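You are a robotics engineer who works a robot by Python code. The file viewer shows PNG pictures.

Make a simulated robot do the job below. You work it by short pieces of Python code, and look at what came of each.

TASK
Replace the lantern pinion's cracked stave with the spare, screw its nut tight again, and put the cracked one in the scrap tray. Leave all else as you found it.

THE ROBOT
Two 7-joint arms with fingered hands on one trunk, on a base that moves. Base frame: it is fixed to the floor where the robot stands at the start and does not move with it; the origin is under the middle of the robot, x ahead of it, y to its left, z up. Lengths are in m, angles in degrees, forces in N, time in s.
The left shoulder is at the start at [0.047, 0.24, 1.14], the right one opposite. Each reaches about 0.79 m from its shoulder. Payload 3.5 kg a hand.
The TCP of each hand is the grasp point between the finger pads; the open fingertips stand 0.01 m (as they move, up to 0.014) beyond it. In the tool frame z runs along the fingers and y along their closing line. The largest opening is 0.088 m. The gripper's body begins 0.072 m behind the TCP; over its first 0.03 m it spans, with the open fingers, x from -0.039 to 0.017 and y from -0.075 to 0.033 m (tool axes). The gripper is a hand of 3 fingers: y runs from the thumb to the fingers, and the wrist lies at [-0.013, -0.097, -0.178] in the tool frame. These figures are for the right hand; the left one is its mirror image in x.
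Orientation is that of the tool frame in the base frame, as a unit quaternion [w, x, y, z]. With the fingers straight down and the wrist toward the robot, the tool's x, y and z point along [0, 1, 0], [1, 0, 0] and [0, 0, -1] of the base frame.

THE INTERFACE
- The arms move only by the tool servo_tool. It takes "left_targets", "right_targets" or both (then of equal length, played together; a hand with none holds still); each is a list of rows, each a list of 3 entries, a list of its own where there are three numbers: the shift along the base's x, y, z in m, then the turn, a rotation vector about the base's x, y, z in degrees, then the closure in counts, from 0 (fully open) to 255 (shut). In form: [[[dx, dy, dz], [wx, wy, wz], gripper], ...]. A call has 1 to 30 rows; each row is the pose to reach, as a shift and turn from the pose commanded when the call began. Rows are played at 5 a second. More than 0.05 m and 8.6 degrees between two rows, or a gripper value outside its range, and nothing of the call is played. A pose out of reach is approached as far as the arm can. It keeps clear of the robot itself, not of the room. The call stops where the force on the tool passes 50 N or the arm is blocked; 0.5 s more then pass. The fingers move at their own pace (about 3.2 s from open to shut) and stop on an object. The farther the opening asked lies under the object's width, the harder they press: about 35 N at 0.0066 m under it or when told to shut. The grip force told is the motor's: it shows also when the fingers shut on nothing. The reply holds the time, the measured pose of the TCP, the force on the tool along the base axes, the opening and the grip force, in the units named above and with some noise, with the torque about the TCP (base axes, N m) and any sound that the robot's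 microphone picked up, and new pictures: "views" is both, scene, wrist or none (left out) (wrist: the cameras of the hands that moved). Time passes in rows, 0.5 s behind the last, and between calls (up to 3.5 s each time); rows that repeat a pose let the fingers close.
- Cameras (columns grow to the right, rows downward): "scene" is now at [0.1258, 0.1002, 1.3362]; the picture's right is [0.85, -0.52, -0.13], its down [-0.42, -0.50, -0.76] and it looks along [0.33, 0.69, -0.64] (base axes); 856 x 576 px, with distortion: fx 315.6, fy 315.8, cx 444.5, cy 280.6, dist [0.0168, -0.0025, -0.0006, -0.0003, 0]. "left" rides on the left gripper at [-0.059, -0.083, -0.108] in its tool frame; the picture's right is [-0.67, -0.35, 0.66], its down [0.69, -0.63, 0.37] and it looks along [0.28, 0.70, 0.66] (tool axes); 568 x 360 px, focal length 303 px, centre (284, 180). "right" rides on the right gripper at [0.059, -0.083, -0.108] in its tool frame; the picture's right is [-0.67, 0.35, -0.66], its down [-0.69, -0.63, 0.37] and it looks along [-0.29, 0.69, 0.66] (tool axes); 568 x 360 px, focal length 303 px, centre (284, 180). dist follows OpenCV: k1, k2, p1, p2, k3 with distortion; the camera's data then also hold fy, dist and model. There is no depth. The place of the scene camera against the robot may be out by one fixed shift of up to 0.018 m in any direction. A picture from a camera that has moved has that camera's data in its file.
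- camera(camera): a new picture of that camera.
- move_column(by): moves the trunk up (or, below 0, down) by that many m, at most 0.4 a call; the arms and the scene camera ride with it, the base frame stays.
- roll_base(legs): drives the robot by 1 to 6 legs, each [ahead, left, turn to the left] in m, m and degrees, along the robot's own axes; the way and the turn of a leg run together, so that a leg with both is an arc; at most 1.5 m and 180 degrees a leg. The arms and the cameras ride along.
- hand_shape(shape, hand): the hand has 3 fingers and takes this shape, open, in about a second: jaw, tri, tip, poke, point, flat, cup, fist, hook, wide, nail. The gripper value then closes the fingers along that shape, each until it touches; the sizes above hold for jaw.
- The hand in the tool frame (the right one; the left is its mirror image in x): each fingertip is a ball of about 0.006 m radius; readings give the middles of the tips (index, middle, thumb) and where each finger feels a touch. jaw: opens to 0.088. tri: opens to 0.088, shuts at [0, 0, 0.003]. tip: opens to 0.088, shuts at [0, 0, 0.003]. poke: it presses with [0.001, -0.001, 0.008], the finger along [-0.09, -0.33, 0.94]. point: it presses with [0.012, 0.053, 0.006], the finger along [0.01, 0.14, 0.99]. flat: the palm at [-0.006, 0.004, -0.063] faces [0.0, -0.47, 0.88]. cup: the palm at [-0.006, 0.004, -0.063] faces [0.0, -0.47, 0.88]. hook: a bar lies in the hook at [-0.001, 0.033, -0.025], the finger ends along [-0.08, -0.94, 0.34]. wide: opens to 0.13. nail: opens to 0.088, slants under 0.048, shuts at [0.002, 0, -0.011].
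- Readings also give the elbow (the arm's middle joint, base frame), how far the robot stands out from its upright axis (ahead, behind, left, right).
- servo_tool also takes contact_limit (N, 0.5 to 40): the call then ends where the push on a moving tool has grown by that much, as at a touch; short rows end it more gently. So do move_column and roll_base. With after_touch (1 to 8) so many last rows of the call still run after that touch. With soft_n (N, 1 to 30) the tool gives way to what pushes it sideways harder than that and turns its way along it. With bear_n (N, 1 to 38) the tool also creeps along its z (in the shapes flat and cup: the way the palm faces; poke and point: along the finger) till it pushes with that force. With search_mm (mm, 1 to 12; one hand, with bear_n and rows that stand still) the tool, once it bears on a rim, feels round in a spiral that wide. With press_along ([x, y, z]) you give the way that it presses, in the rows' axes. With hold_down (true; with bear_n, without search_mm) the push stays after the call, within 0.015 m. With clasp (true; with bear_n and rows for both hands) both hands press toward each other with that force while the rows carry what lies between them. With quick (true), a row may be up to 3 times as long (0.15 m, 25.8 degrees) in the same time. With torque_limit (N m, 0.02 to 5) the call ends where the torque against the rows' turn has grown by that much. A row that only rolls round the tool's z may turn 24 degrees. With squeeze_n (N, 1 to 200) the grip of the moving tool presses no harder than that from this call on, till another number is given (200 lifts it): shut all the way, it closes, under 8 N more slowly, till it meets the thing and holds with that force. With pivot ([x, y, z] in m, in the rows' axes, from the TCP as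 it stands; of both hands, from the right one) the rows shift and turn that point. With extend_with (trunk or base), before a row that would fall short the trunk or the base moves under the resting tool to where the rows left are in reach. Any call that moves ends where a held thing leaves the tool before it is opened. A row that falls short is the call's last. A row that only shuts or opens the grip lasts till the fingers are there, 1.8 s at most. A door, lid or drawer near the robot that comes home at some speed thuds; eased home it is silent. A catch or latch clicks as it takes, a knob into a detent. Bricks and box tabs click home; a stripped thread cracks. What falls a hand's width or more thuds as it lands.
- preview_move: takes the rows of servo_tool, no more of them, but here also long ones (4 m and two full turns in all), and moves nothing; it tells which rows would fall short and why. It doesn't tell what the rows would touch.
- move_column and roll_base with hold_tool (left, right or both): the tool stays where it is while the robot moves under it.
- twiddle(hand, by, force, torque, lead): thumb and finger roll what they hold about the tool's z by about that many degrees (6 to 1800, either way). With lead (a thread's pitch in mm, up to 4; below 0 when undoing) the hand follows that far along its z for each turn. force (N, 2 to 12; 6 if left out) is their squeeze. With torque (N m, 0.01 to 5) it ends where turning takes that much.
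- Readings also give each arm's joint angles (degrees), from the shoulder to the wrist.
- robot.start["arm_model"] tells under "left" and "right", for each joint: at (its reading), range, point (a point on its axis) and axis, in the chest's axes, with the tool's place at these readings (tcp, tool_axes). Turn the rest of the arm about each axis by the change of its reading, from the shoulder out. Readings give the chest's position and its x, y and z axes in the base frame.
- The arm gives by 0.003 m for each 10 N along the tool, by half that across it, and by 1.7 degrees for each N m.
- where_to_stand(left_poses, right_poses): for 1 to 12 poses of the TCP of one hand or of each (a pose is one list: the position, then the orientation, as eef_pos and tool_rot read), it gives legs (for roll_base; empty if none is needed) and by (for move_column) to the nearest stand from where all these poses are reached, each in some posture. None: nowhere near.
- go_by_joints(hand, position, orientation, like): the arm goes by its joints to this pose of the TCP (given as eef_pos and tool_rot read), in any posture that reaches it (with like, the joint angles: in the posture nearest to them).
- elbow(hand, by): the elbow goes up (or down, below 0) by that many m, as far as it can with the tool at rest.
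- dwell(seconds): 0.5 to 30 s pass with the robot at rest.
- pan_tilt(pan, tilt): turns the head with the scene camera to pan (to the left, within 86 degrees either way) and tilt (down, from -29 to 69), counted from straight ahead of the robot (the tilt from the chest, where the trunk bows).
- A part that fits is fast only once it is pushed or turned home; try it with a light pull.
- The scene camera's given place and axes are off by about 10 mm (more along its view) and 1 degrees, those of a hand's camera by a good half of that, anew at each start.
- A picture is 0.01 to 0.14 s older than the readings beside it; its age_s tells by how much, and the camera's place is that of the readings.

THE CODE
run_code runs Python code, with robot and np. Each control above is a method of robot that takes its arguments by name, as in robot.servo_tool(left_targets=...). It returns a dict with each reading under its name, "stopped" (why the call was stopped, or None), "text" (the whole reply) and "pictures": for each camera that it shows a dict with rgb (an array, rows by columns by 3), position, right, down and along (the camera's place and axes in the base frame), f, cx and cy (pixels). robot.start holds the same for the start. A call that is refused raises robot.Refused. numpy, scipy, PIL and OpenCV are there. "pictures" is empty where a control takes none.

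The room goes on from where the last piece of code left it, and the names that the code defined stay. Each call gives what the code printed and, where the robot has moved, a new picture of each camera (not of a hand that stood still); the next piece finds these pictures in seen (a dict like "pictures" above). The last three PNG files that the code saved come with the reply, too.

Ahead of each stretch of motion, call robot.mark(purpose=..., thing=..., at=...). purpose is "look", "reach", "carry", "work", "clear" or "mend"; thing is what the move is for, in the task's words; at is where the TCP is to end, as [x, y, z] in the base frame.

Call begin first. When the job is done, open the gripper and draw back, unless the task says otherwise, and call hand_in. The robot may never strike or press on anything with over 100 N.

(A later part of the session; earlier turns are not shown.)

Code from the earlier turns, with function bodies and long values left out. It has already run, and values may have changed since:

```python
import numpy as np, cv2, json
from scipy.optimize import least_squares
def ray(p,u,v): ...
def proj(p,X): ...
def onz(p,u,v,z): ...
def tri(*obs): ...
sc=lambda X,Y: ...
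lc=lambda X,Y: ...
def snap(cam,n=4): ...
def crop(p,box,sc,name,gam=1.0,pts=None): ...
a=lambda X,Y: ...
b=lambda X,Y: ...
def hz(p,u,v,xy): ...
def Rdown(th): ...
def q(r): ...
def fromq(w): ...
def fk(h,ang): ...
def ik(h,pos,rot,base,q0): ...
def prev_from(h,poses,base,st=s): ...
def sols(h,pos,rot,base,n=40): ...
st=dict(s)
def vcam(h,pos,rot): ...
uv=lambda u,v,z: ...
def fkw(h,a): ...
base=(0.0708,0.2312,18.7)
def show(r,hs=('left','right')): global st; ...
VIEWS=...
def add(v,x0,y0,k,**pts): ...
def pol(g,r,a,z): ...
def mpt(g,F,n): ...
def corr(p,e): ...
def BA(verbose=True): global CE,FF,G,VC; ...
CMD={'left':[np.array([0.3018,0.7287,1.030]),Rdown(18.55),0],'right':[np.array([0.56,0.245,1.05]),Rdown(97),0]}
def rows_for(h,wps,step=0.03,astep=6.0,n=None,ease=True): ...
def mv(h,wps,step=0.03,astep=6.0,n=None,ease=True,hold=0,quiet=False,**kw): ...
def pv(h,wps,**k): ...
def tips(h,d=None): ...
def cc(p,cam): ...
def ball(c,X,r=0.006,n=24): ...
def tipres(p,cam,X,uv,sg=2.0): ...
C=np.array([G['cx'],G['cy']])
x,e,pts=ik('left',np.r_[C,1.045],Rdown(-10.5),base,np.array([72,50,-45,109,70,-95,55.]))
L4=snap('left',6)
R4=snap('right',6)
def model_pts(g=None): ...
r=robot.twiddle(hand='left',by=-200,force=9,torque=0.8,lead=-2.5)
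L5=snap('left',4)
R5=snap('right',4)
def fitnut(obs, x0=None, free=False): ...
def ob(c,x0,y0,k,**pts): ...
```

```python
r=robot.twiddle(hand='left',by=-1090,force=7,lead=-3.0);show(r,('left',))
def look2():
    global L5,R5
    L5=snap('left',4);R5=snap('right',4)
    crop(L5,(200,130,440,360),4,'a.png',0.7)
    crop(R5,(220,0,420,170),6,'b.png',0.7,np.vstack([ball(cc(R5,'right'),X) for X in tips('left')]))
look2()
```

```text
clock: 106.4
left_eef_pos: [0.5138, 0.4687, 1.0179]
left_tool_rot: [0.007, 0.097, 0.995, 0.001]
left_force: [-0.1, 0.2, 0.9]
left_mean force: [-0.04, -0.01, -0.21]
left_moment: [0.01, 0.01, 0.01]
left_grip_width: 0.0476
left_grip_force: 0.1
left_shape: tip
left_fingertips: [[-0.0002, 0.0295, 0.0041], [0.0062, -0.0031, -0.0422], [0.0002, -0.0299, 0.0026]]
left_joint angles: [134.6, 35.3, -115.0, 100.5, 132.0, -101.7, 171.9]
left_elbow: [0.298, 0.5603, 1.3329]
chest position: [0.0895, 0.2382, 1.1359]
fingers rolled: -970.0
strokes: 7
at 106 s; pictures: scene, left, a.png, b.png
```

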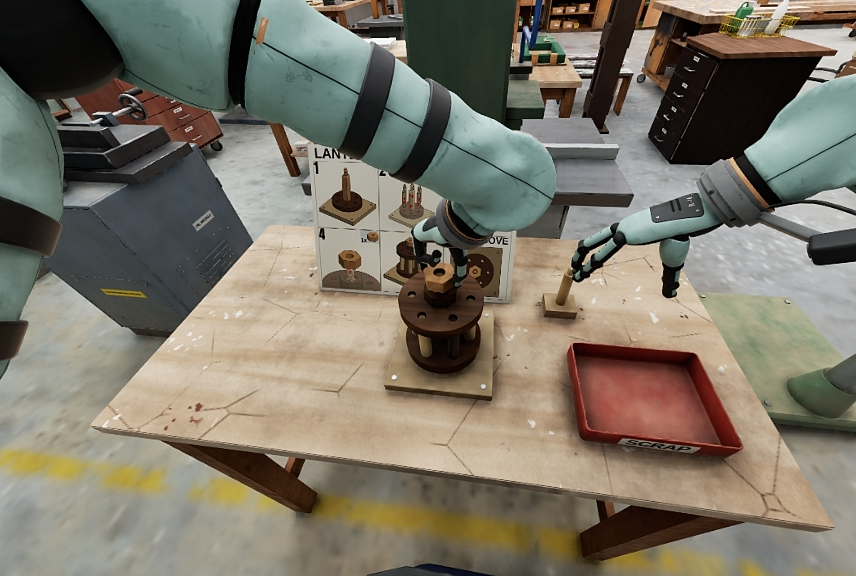

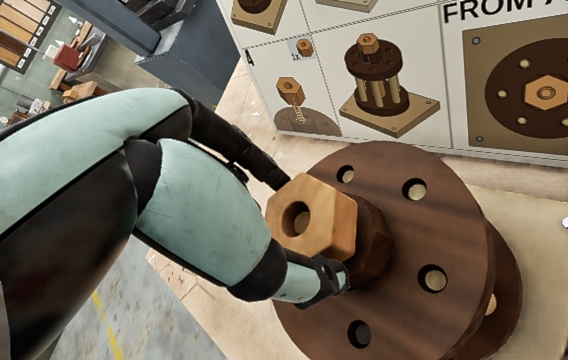

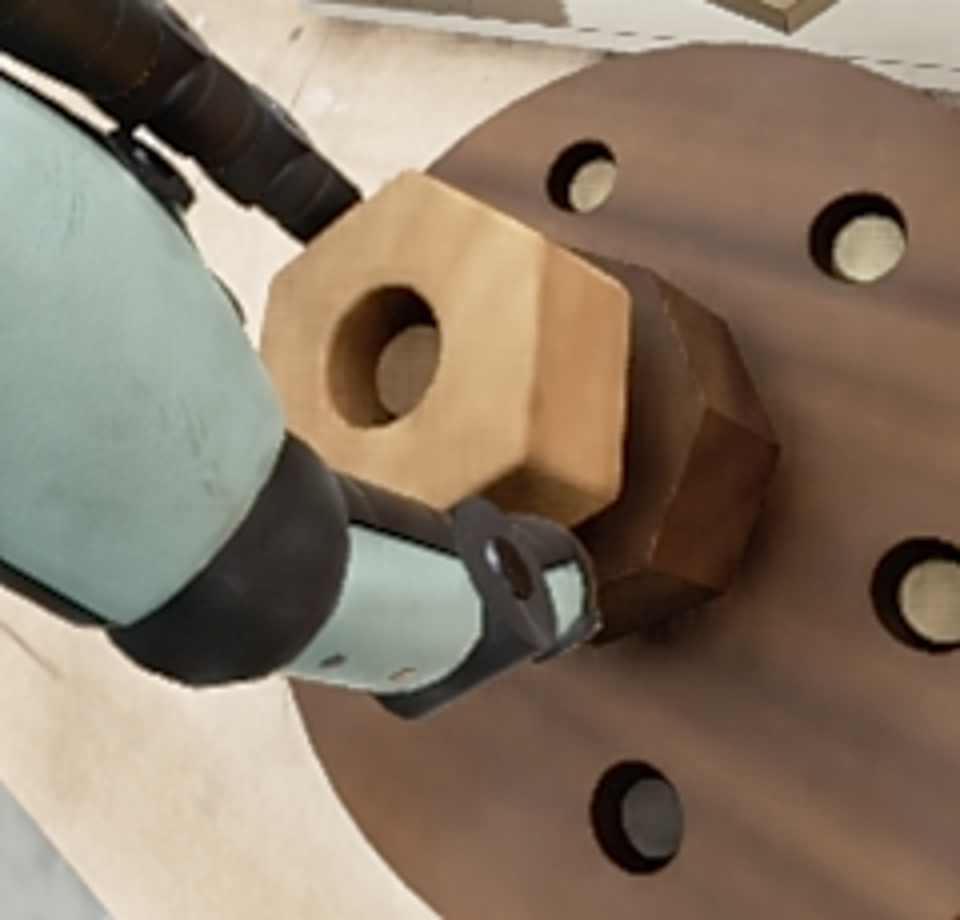

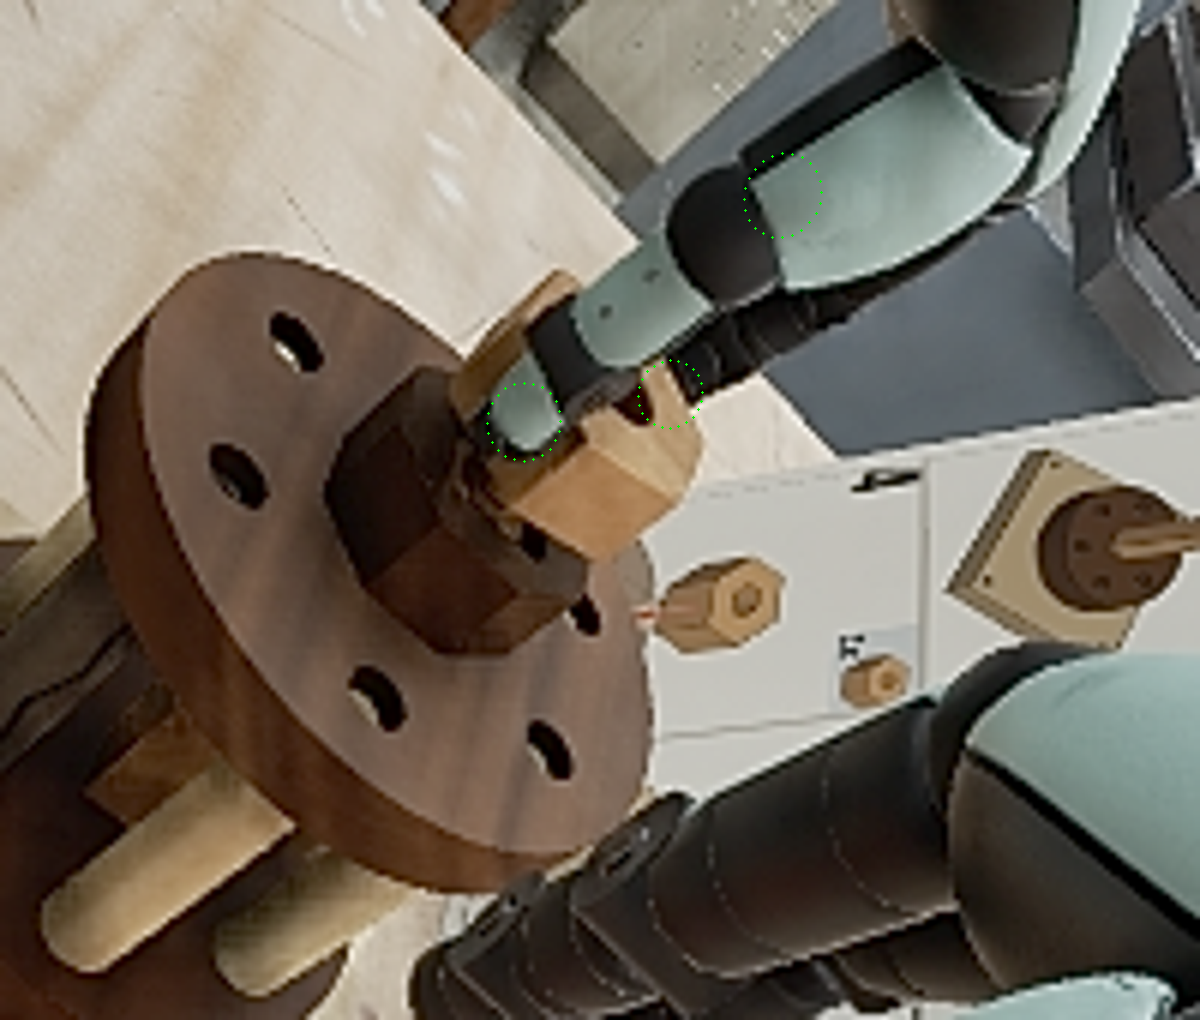

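```python
print(r['stopped'])
print(fitnut(ob(cc(R5,'right'),220,0,6,nt4=(587,444),nt5=(676,501),nb4=(510,510),nb5=(598,564),nt2=(562,269)),[45,.01]))
print(fitnut(ob(cc(L5,'left'),200,130,4,nt4=(524,462),nt5=(541,236),nt0=(414,171),nb4=(621,499),nb5=(630,292),nt1=(271,280)),[45,.01]))
def yaw(h): y=fromq(st[h+'_tool_rot']).apply([0,1,0]);return float(np.degrees(np.arctan2(y[1],y[0])))
print(yaw('left'))
```

```text
None
(array([40.8945,  0.0103]), np.float64(0.6616671520733224))
(array([41.3744,  0.0097]), np.float64(1.686010336268279))
78.8652707788443
at 106 s; pictures: none, as the robot has not moved
```

```python
def sync(h,g=None):
    CMD[h]=[np.array(st[h+'_eef_pos']),fromq(st[h+'_tool_rot']),CMD[h][2] if g is None else g]
sync('left',95)
r=mv('left',[(np.r_[C+[0.0006,0.0],1.0145],Rdown(11),95)],astep=6.5)
r=robot.twiddle(hand='left',by=-1300,force=7,lead=-3.1);show(r,('left',))
look2()
```

```text
clock: 109.5
left_eef_pos: [0.5104, 0.4701, 1.0131]
left_tool_rot: [0.002, 0.635, 0.773, 0.0]
left_force: [0.6, 0.2, -0.8]
left_moment: [0.0, -0.01, 0.01]
left_grip_width: 0.0553
left_grip_force: 0.0
left_shape: tip
left_fingertips: [[-0.0004, 0.0324, 0.0043], [0.0064, -0.0031, -0.0402], [-0.0002, -0.0338, 0.0028]]
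left_joint angles: [116.4, 60.0, -95.9, 120.6, 89.6, -76.3, 108.4]
left_elbow: [0.2482, 0.6869, 1.2727]
left joints allow a turn about the tool's z of: [130.0, -90.0]
chest position: [0.0899, 0.2386, 1.1367]
ERR mm [-2.2964  1.0144 -1.4   ] deg [-0.1457 -0.1768  0.1955]
clock: 143.7
left_eef_pos: [0.5118, 0.4681, 1.0232]
left_tool_rot: [-0.001, 0.075, 0.997, -0.003]
left_force: [1.1, 0.2, 0.2]
left_moment: [-0.02, 0.02, -0.02]
left_grip_width: 0.0363
left_grip_force: 6.6
left_shape: tip
left_fingertips: [[-0.0005, 0.0251, 0.0041], [0.0068, -0.001, -0.0493], [-0.0009, -0.0246, 0.0026]]
left_touch: [[0.0009, 0.0206, 0.0041], -, [-0.0008, -0.0208, 0.0031]]
left_joint angles: [137.0, 33.8, -117.7, 98.3, 136.3, -100.6, 170.4]
left_elbow: [0.2961, 0.5492, 1.3426]
chest position: [0.0897, 0.2362, 1.1359]
fingers rolled: -430.0
strokes: 4
stopped: it has come off its thread and is still held
at 144 s; pictures: scene, left, a.png, b.png
```

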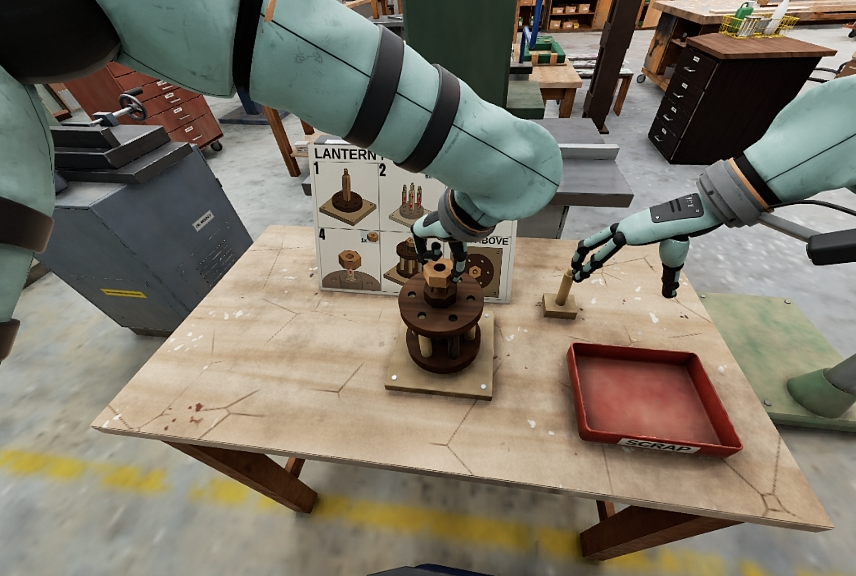

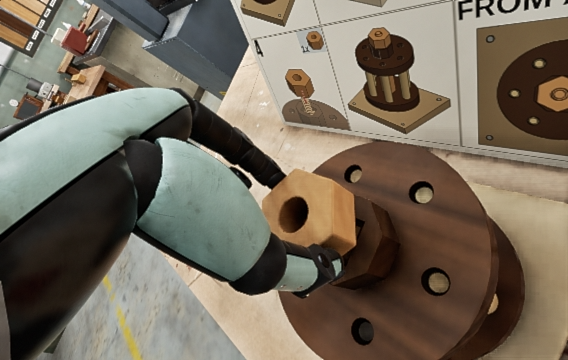

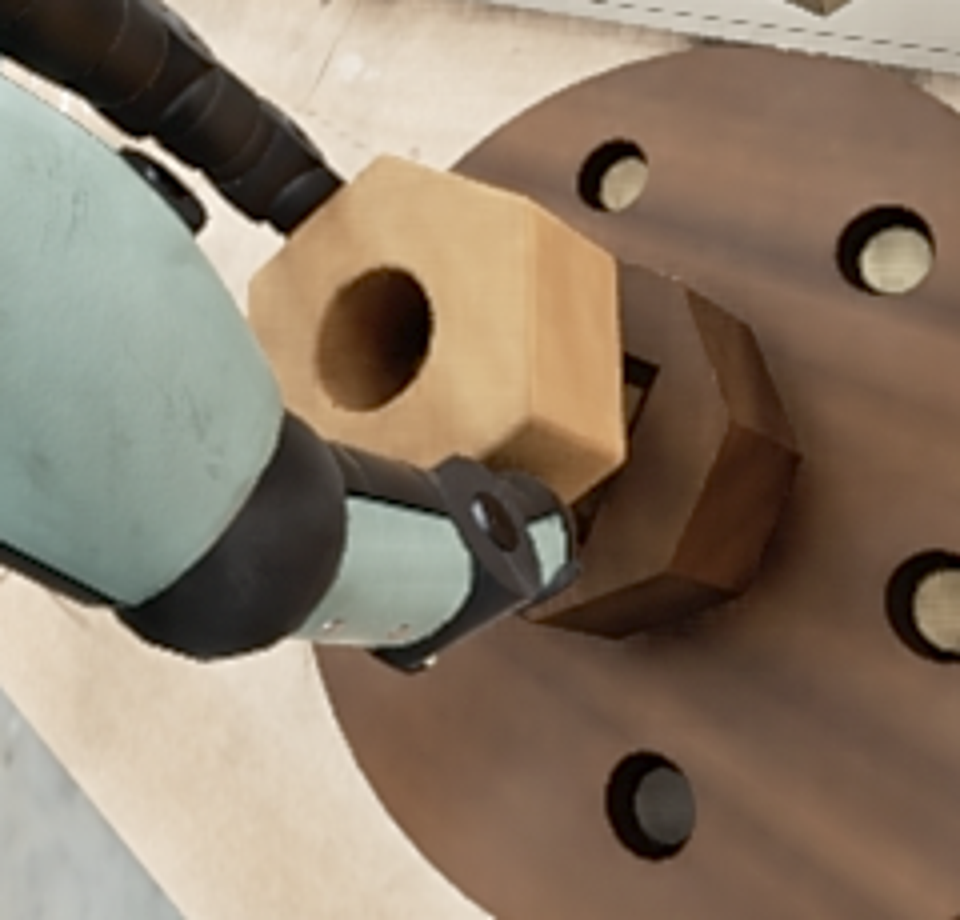

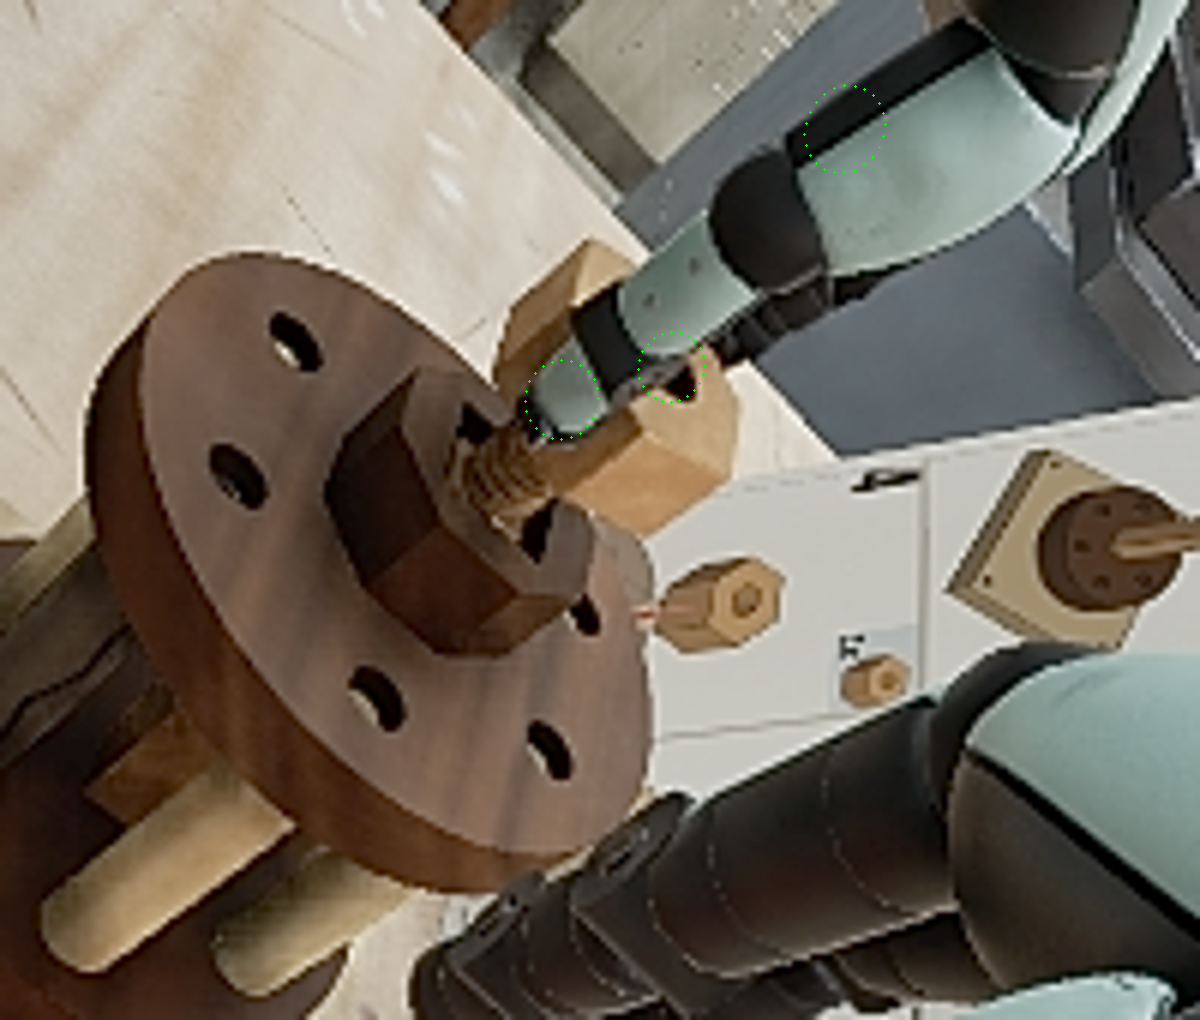

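```python
x,e=fitnut(ob(cc(R5,'right'),220,0,6,nt4=(640,428),nt5=(722,479),nb4=(561,496),nb5=(642,539),nt2=(590,239))+ob(cc(L5,'left'),200,130,4,nt4=(529,416),nt5=(526,198),nt0=(383,153),nb4=(626,460),nb5=(616,258),nt1=(249,282)),[45,.02,0,0],True)
nutdrop=st['left_eef_pos'][2]-(G['znb']+x[1]);print(x,e,nutdrop,yaw('left'))
sync('left',255);p=CMD['left'][0].copy()
NP=np.array([0.432,0.605]);zN=G['zt']+nutdrop
robot.mark(purpose='carry',thing='nut (to the bench)',at=[0.432,0.605,float(zN)])
r=mv('left',[(p+[0,0,0.02],None,255)],step=0.008,squeeze_n=8)
w=[([0.47,0.55,1.04],Rdown(35),255),(np.r_[NP,0.96],Rdown(-3),255),(np.r_[NP,zN+0.012],Rdown(-10),255)]
pv('left',w)
```

```text
[48.8152  0.0191  0.002  -0.0026] 0.8979509252600901 0.014003463784409531 81.39624917921854
clock: 145.1
left_eef_pos: [0.5118, 0.4691, 1.044]
left_tool_rot: [-0.001, 0.075, 0.997, -0.003]
left_force: [0.2, 0.1, -0.7]
left_moment: [0.02, 0.02, -0.01]
left_grip_width: 0.0366
left_grip_force: 7.8
left_shape: tip
left_fingertips: [[0.0003, 0.0249, 0.003], [0.0068, -0.001, -0.0493], [-0.0004, -0.0252, 0.0032]]
left_touch: [[0.0005, 0.0211, 0.0026], -, [0.0, -0.0209, 0.0027]]
left_joint angles: [139.1, 34.8, -117.5, 97.6, 138.8, -102.3, 169.0]
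left_elbow: [0.2887, 0.5462, 1.3506]
left joints allow a turn about the tool's z of: [190.0, -20.0]
chest position: [0.0898, 0.2361, 1.1359]
ERR mm [0.  1.  0.8] deg [0. 0. 0.]
every row is in reach
at 145 s; pictures: scene, left
```

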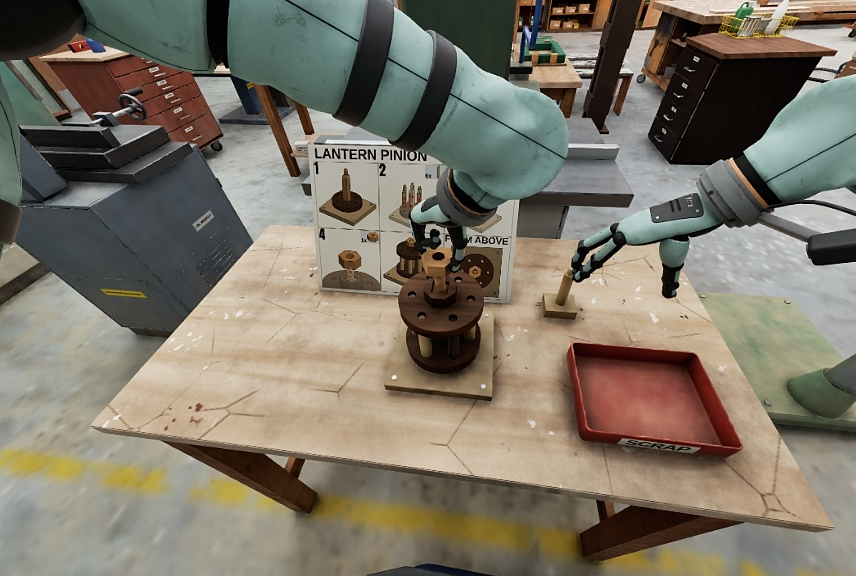

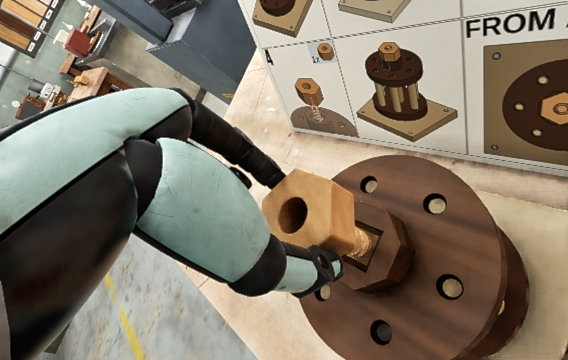

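```python
r=mv('left',w,step=0.035,astep=7)
r=mv('left',[(np.r_[NP,zN-0.005],None,255)],n=8,ease=False,contact_limit=2.5)
L6=snap('left',4);S6=snap('scene',4)
crop(L6,(200,130,440,360),4,'a.png',0.7)
crop(S6,(280,270,500,410),5,'b.png',0.7)
```

```text
clock: 149.7
left_eef_pos: [0.4321, 0.6072, 0.8472]
left_tool_rot: [0.001, 0.763, 0.647, -0.003]
left_force: [-0.3, -0.7, -0.1]
left_moment: [0.0, 0.01, -0.04]
left_grip_width: 0.0369
left_grip_force: 7.9
left_shape: tip
left_fingertips: [[0.0003, 0.0249, 0.003], [0.0068, -0.001, -0.0493], [-0.0004, -0.025, 0.0024]]
left_touch: [[-0.0002, 0.0204, 0.0035], -, [0.0006, -0.0218, 0.0017]]
left_joint angles: [88.7, 82.7, -105.9, 123.3, 50.9, -34.8, 70.7]
left_elbow: [0.1375, 0.7697, 1.1857]
left joints allow a turn about the tool's z of: [10.0, -70.0]
chest position: [0.0884, 0.2379, 1.1339]
ERR mm [0.1    2.2    0.8529] deg [-0.3086  0.1896  0.5938]
clock: 151.8
left_eef_pos: [0.4319, 0.607, 0.8351]
left_tool_rot: [0.001, 0.763, 0.647, -0.004]
left_force: [0.5, 0.5, 0.1]
left_moment: [-0.01, -0.02, -0.02]
left_grip_width: 0.0366
left_grip_force: 8.0
left_shape: tip
left_fingertips: [[0.0003, 0.0249, 0.003], [0.0068, -0.001, -0.0493], [-0.0004, -0.025, 0.0024]]
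left_touch: [[0.0006, 0.0208, 0.0028], -, [-0.0004, -0.0212, 0.0021]]
left_joint angles: [85.9, 81.6, -104.8, 122.4, 47.9, -34.7, 72.5]
left_elbow: [0.1436, 0.7702, 1.1761]
left joints allow a turn about the tool's z of: [10.0, -80.0]
chest position: [0.0886, 0.238, 1.1339]
stopped in row 8 (left hand): the force on the tool changed by as much as was asked; the commanded pose now lies on the row's line, as far along as the tool got
ERR mm [-0.1     2.      5.7529] deg [-0.3823  0.2774  0.5938]
at 152 s; pictures: scene, left, a.png, b.png
```

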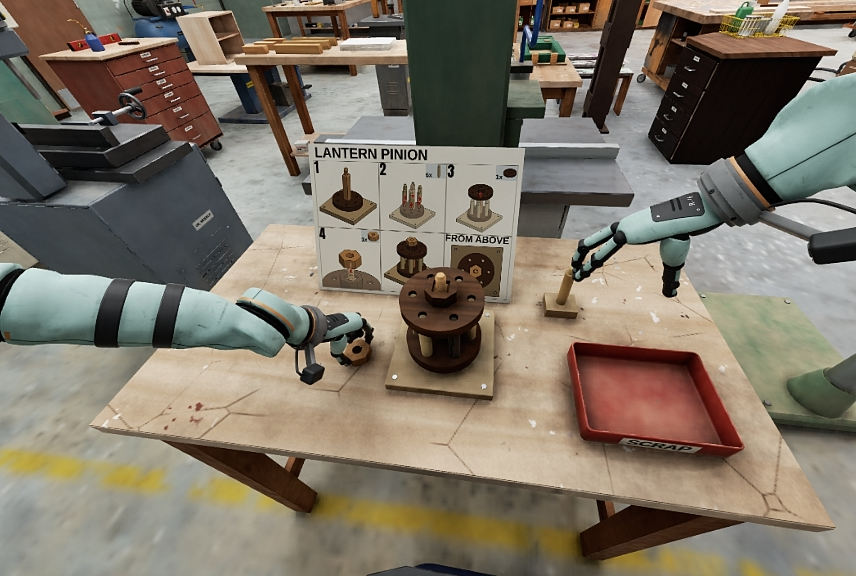

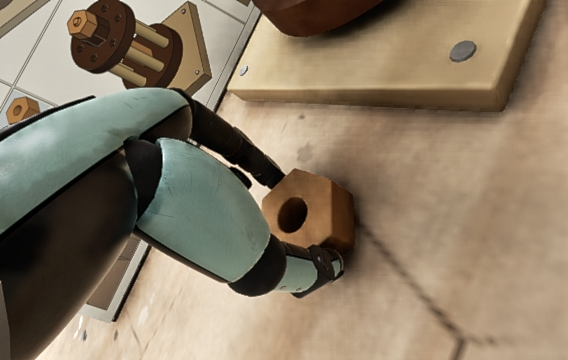

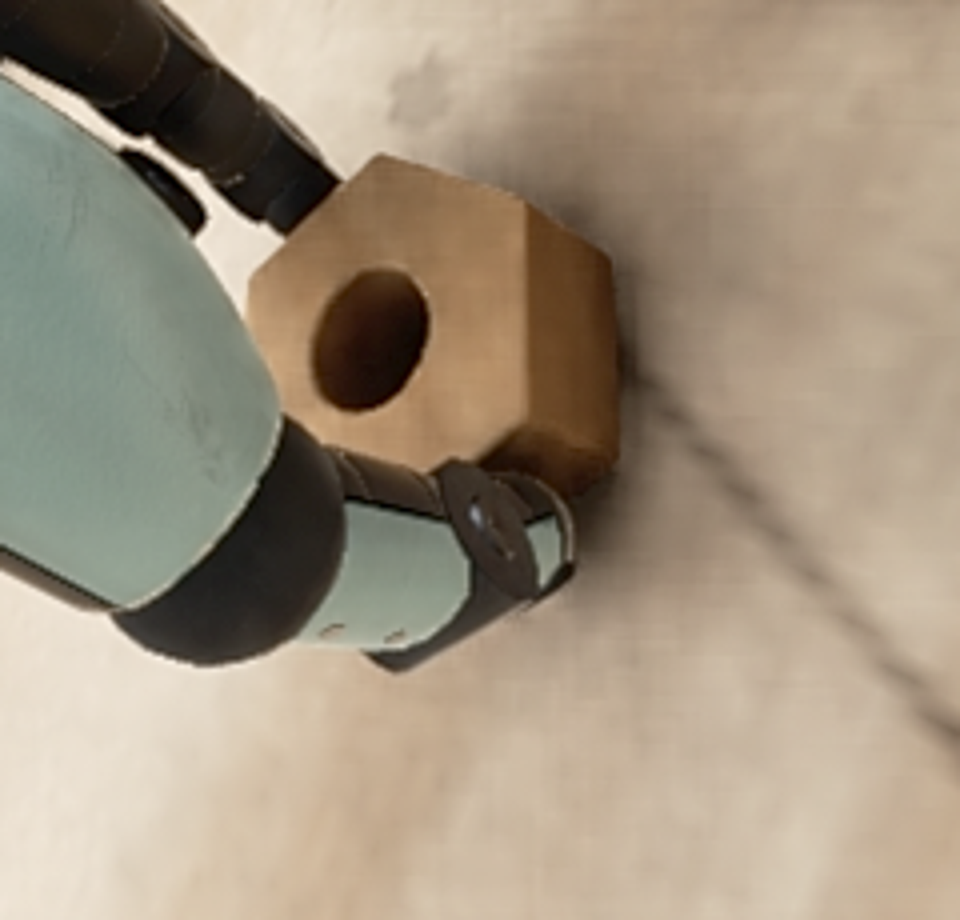

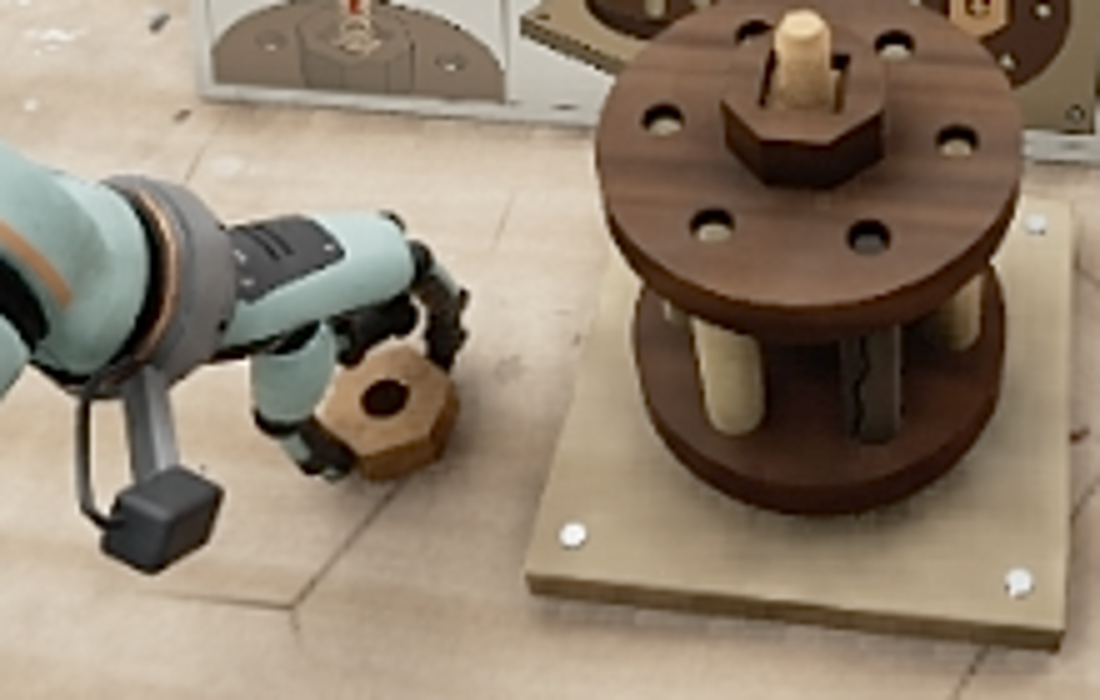

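```python
NUTPOSE=(np.array(st['left_eef_pos']),yaw('left'))
robot.mark(purpose='clear',thing='nut',at=[0.432,0.607,0.89])
p=CMD['left'][0].copy()
r=robot.servo_tool(left_targets=[[[0,0,0],[0,0,0],85]]);CMD['left'][2]=85
r=mv('left',[(p+[0,0,0.05],None,40)],step=0.02)
L7=snap('left',4)
crop(L7,(230,130,470,360),4,'c.png',0.7)
robot.mark(purpose='reach',thing='top disc (by its hub)',at=[float(C[0]),float(C[1]),0.9835])
r=robot.hand_shape(shape='jaw',hand='left');CMD['left'][2]=0
RD=Rdown(19.7);PD=np.r_[C,0.9835]+RD.apply([-0.002,0,0])
w=[([0.437,0.598,1.0],Rdown(5),10),([0.48,0.525,1.045],Rdown(15),40),(PD+[0,0,0.045],RD,60)]
pv('left',w)
r=mv('left',w,step=0.035)
look2()
crop(L5,(230,110,500,360),4,'a.png',0.7,proj(cc(L5,'left'),model_pts()))
```

```text
clock: 154.5
left_eef_pos: [0.4328, 0.6063, 0.8851]
left_tool_rot: [0.001, 0.765, 0.644, -0.003]
left_force: [-0.1, 0.0, 0.3]
left_moment: [0.01, 0.0, -0.02]
left_grip_width: 0.0755
left_grip_force: 0.0
left_shape: tip
left_fingertips: [[-0.0008, 0.0434, 0.0042], [0.0071, -0.003, -0.0396], [0.0002, -0.044, 0.0034]]
left_joint angles: [95.2, 86.1, -106.6, 125.8, 61.4, -36.4, 63.9]
left_elbow: [0.1273, 0.7702, 1.2085]
left joints allow a turn about the tool's z of: [0.0, -80.0]
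chest position: [0.0885, 0.238, 1.1339]
ERR mm [ 0.9 -0.7  0. ] deg [ 0.073  -0.0887 -0.4103]
every row is in reach
clock: 158.3
left_eef_pos: [0.5143, 0.466, 1.0267]
left_tool_rot: [0.0, 0.577, 0.817, 0.0]
left_force: [0.0, -0.4, 0.3]
left_moment: [-0.01, 0.01, 0.02]
left_grip_width: 0.0691
left_grip_force: 0.1
left_shape: jaw
left_fingertips: [[-0.0051, 0.0408, 0.0042], [0.0089, 0.04, 0.0033], [0.0001, -0.0388, 0.003]]
left_joint angles: [125.3, 56.2, -102.6, 118.7, 95.2, -78.0, 117.7]
left_elbow: [0.2537, 0.6656, 1.3053]
left joints allow a turn about the tool's z of: [130.0, -80.0]
chest position: [0.0916, 0.2383, 1.1334]
ERR mm [ 1.5294 -1.2027 -1.8   ] deg [ 0.      0.     -0.1627]
at 158 s; pictures: scene, left, c.png, b.png, a.png
```

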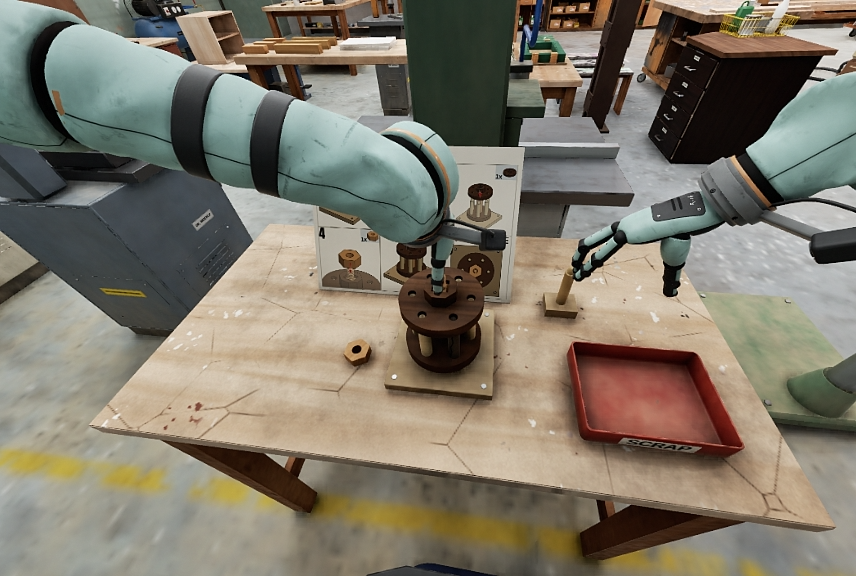

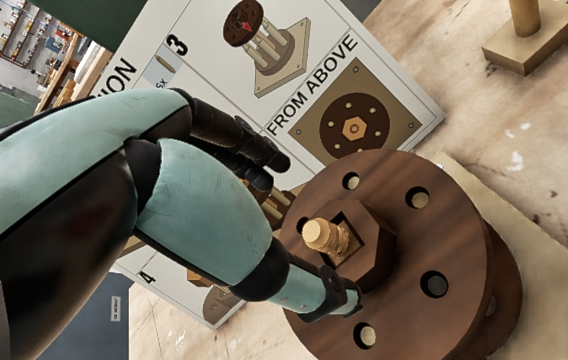

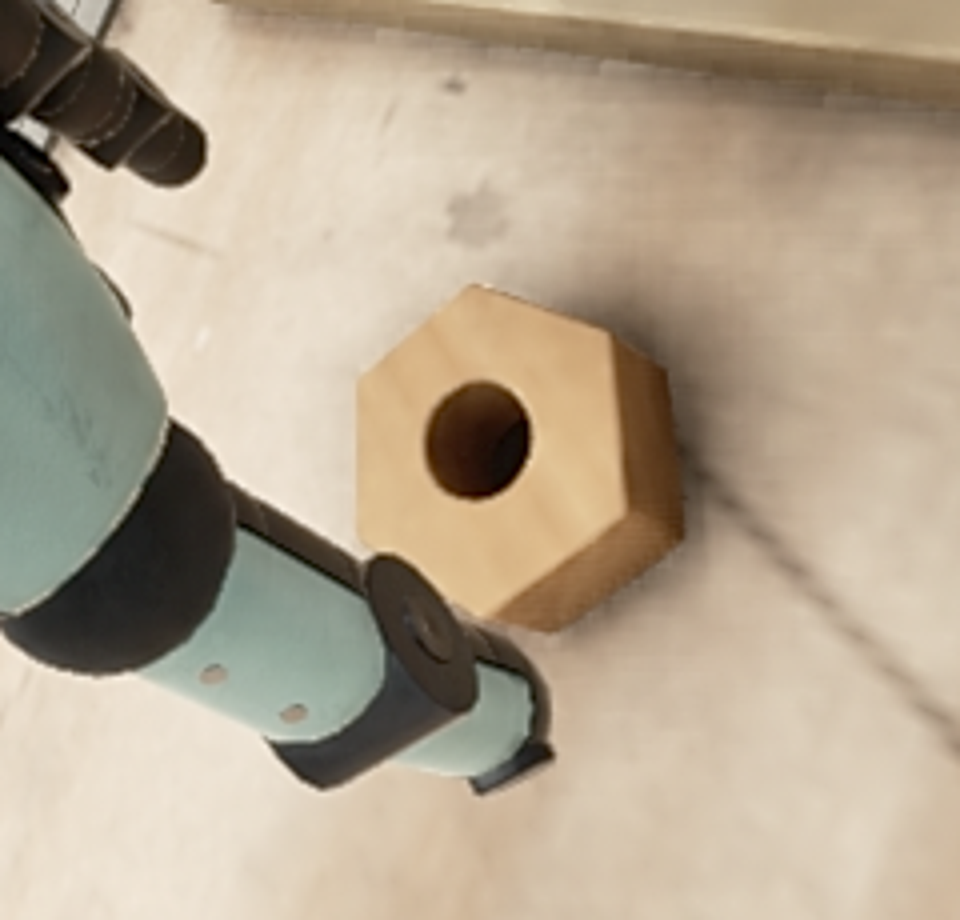

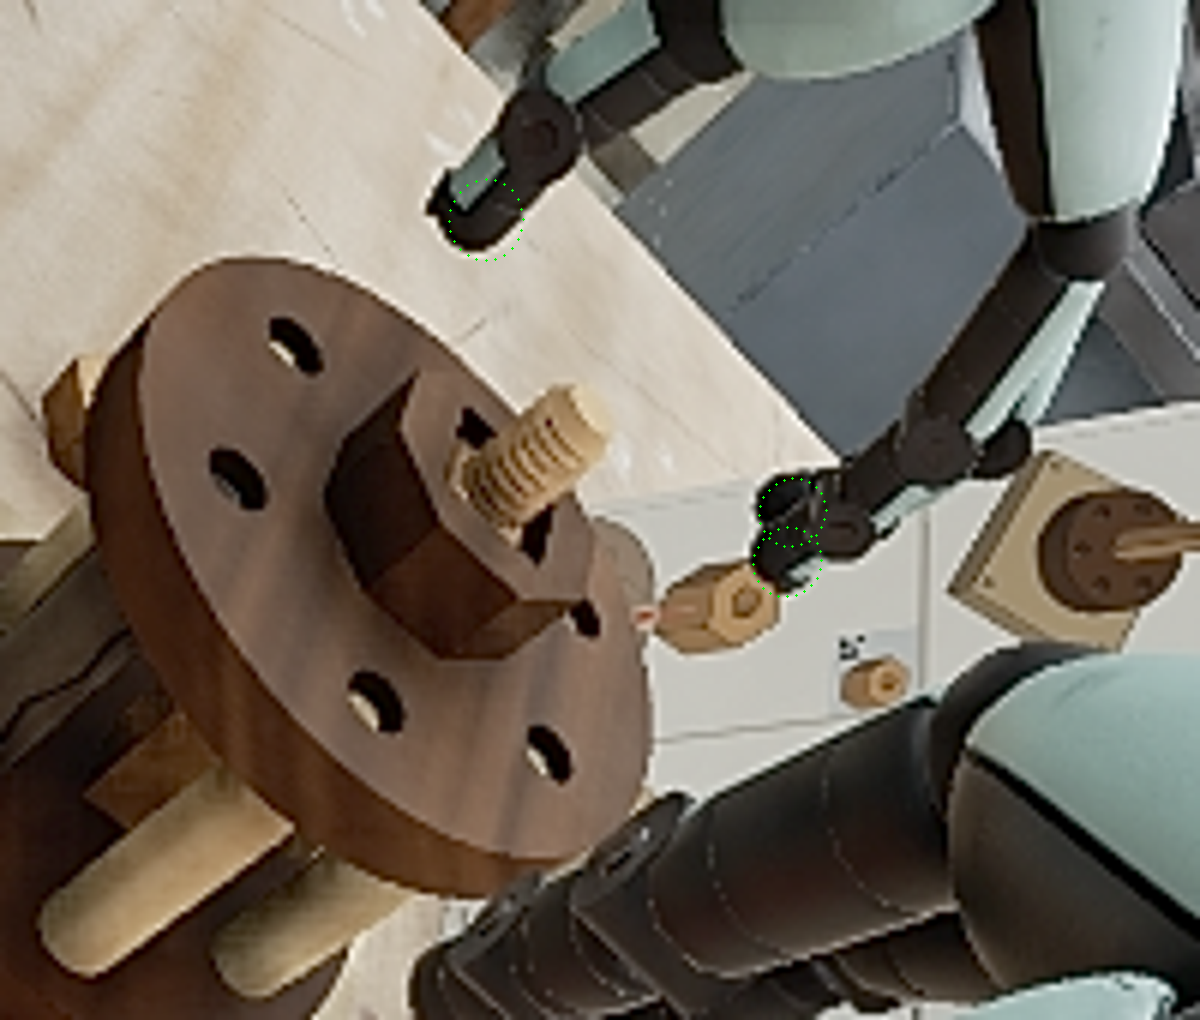

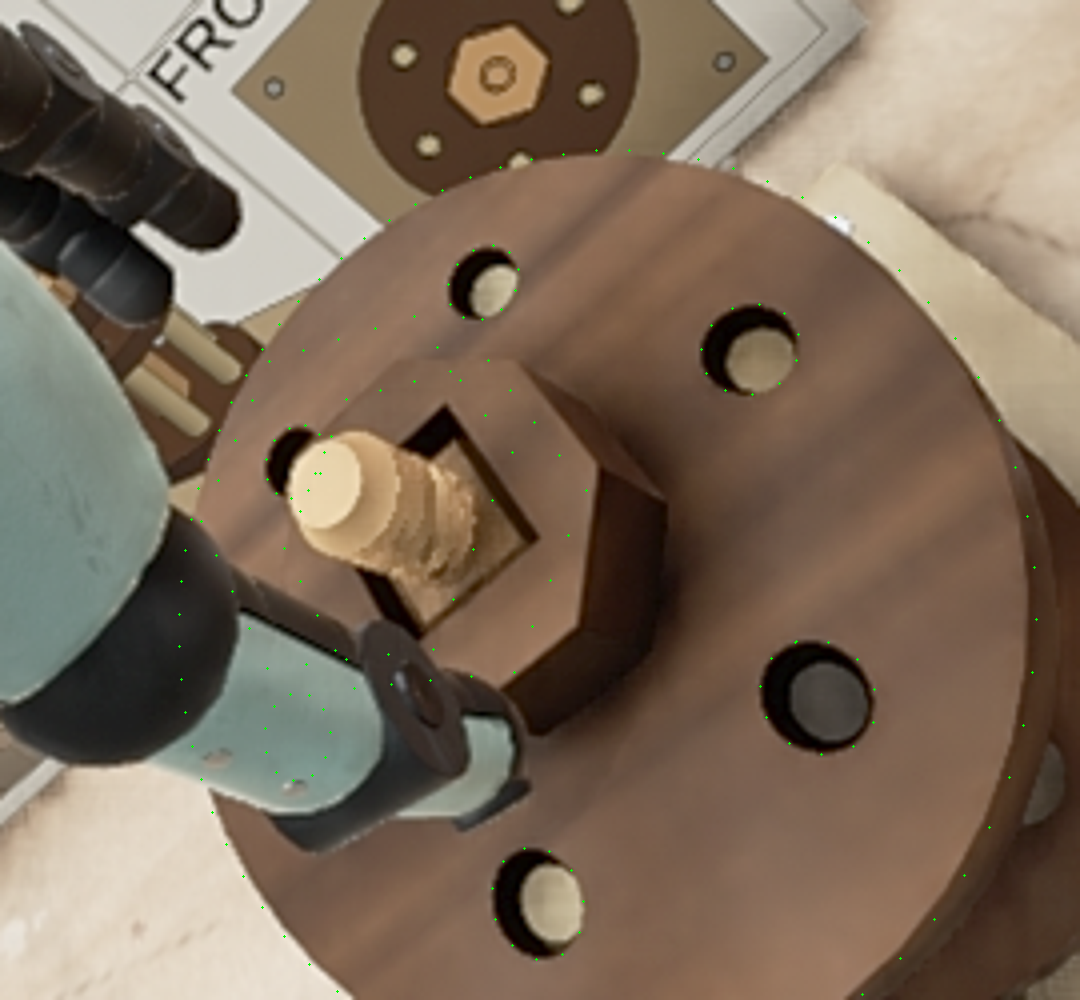

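```python
VIEWS['L5']=(L5,'left',False);LHOVER=L5
sync('left');CMD['left'][1]=RD
r=mv('left',[(PD,RD,100)],step=0.012)
r=robot.servo_tool(left_targets=[[[0,0,0],[0,0,0],255]]*3,squeeze_n=22);CMD['left'][2]=255;show(r,('left',))
look2()
crop(L5,(200,90,500,360),4,'a.png',0.7,proj(cc(L5,'left'),model_pts()))
```

```text
clock: 159.8
left_eef_pos: [0.5117, 0.4671, 0.9841]
left_tool_rot: [-0.001, 0.578, 0.816, 0.001]
left_force: [0.6, -0.7, 0.5]
left_moment: [0.01, -0.02, 0.01]
left_grip_width: 0.0527
left_grip_force: 0.2
left_shape: jaw
left_fingertips: [[-0.0051, 0.0333, 0.0036], [0.0102, 0.0316, 0.0031], [-0.0004, -0.0319, 0.0027]]
left_joint angles: [120.3, 54.4, -104.4, 120.2, 87.4, -76.8, 122.5]
left_elbow: [0.2701, 0.6658, 1.282]
left joints allow a turn about the tool's z of: [140.0, -90.0]
chest position: [0.0919, 0.2381, 1.1334]
ERR mm [-1.0706 -0.1027  0.6   ] deg [ 0.1597  0.0277 -0.3224]
clock: 161.1
left_eef_pos: [0.5119, 0.4674, 0.9838]
left_tool_rot: [-0.001, 0.578, 0.816, 0.001]
left_force: [0.0, -0.5, 0.1]
left_mean force: [0.5, -0.18, 0.08]
left_moment: [-0.01, -0.03, 0.03]
left_grip_width: 0.0389
left_grip_force: 21.4
left_shape: jaw
left_fingertips: [[-0.0047, 0.0283, 0.0028], [0.0089, 0.0276, 0.0022], [-0.0001, -0.0267, 0.0028]]
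left_touch: [[-0.005, 0.0249, 0.0032], [0.0086, 0.0248, 0.0023], [-0.0002, -0.0235, 0.0034]]
left_joint angles: [120.3, 54.4, -104.4, 120.2, 87.2, -76.8, 122.5]
left_elbow: [0.2701, 0.6658, 1.282]
left joints allow a turn about the tool's z of: [140.0, -90.0]
chest position: [0.092, 0.238, 1.1334]
at 161 s; pictures: scene, left, b.png, a.png
```

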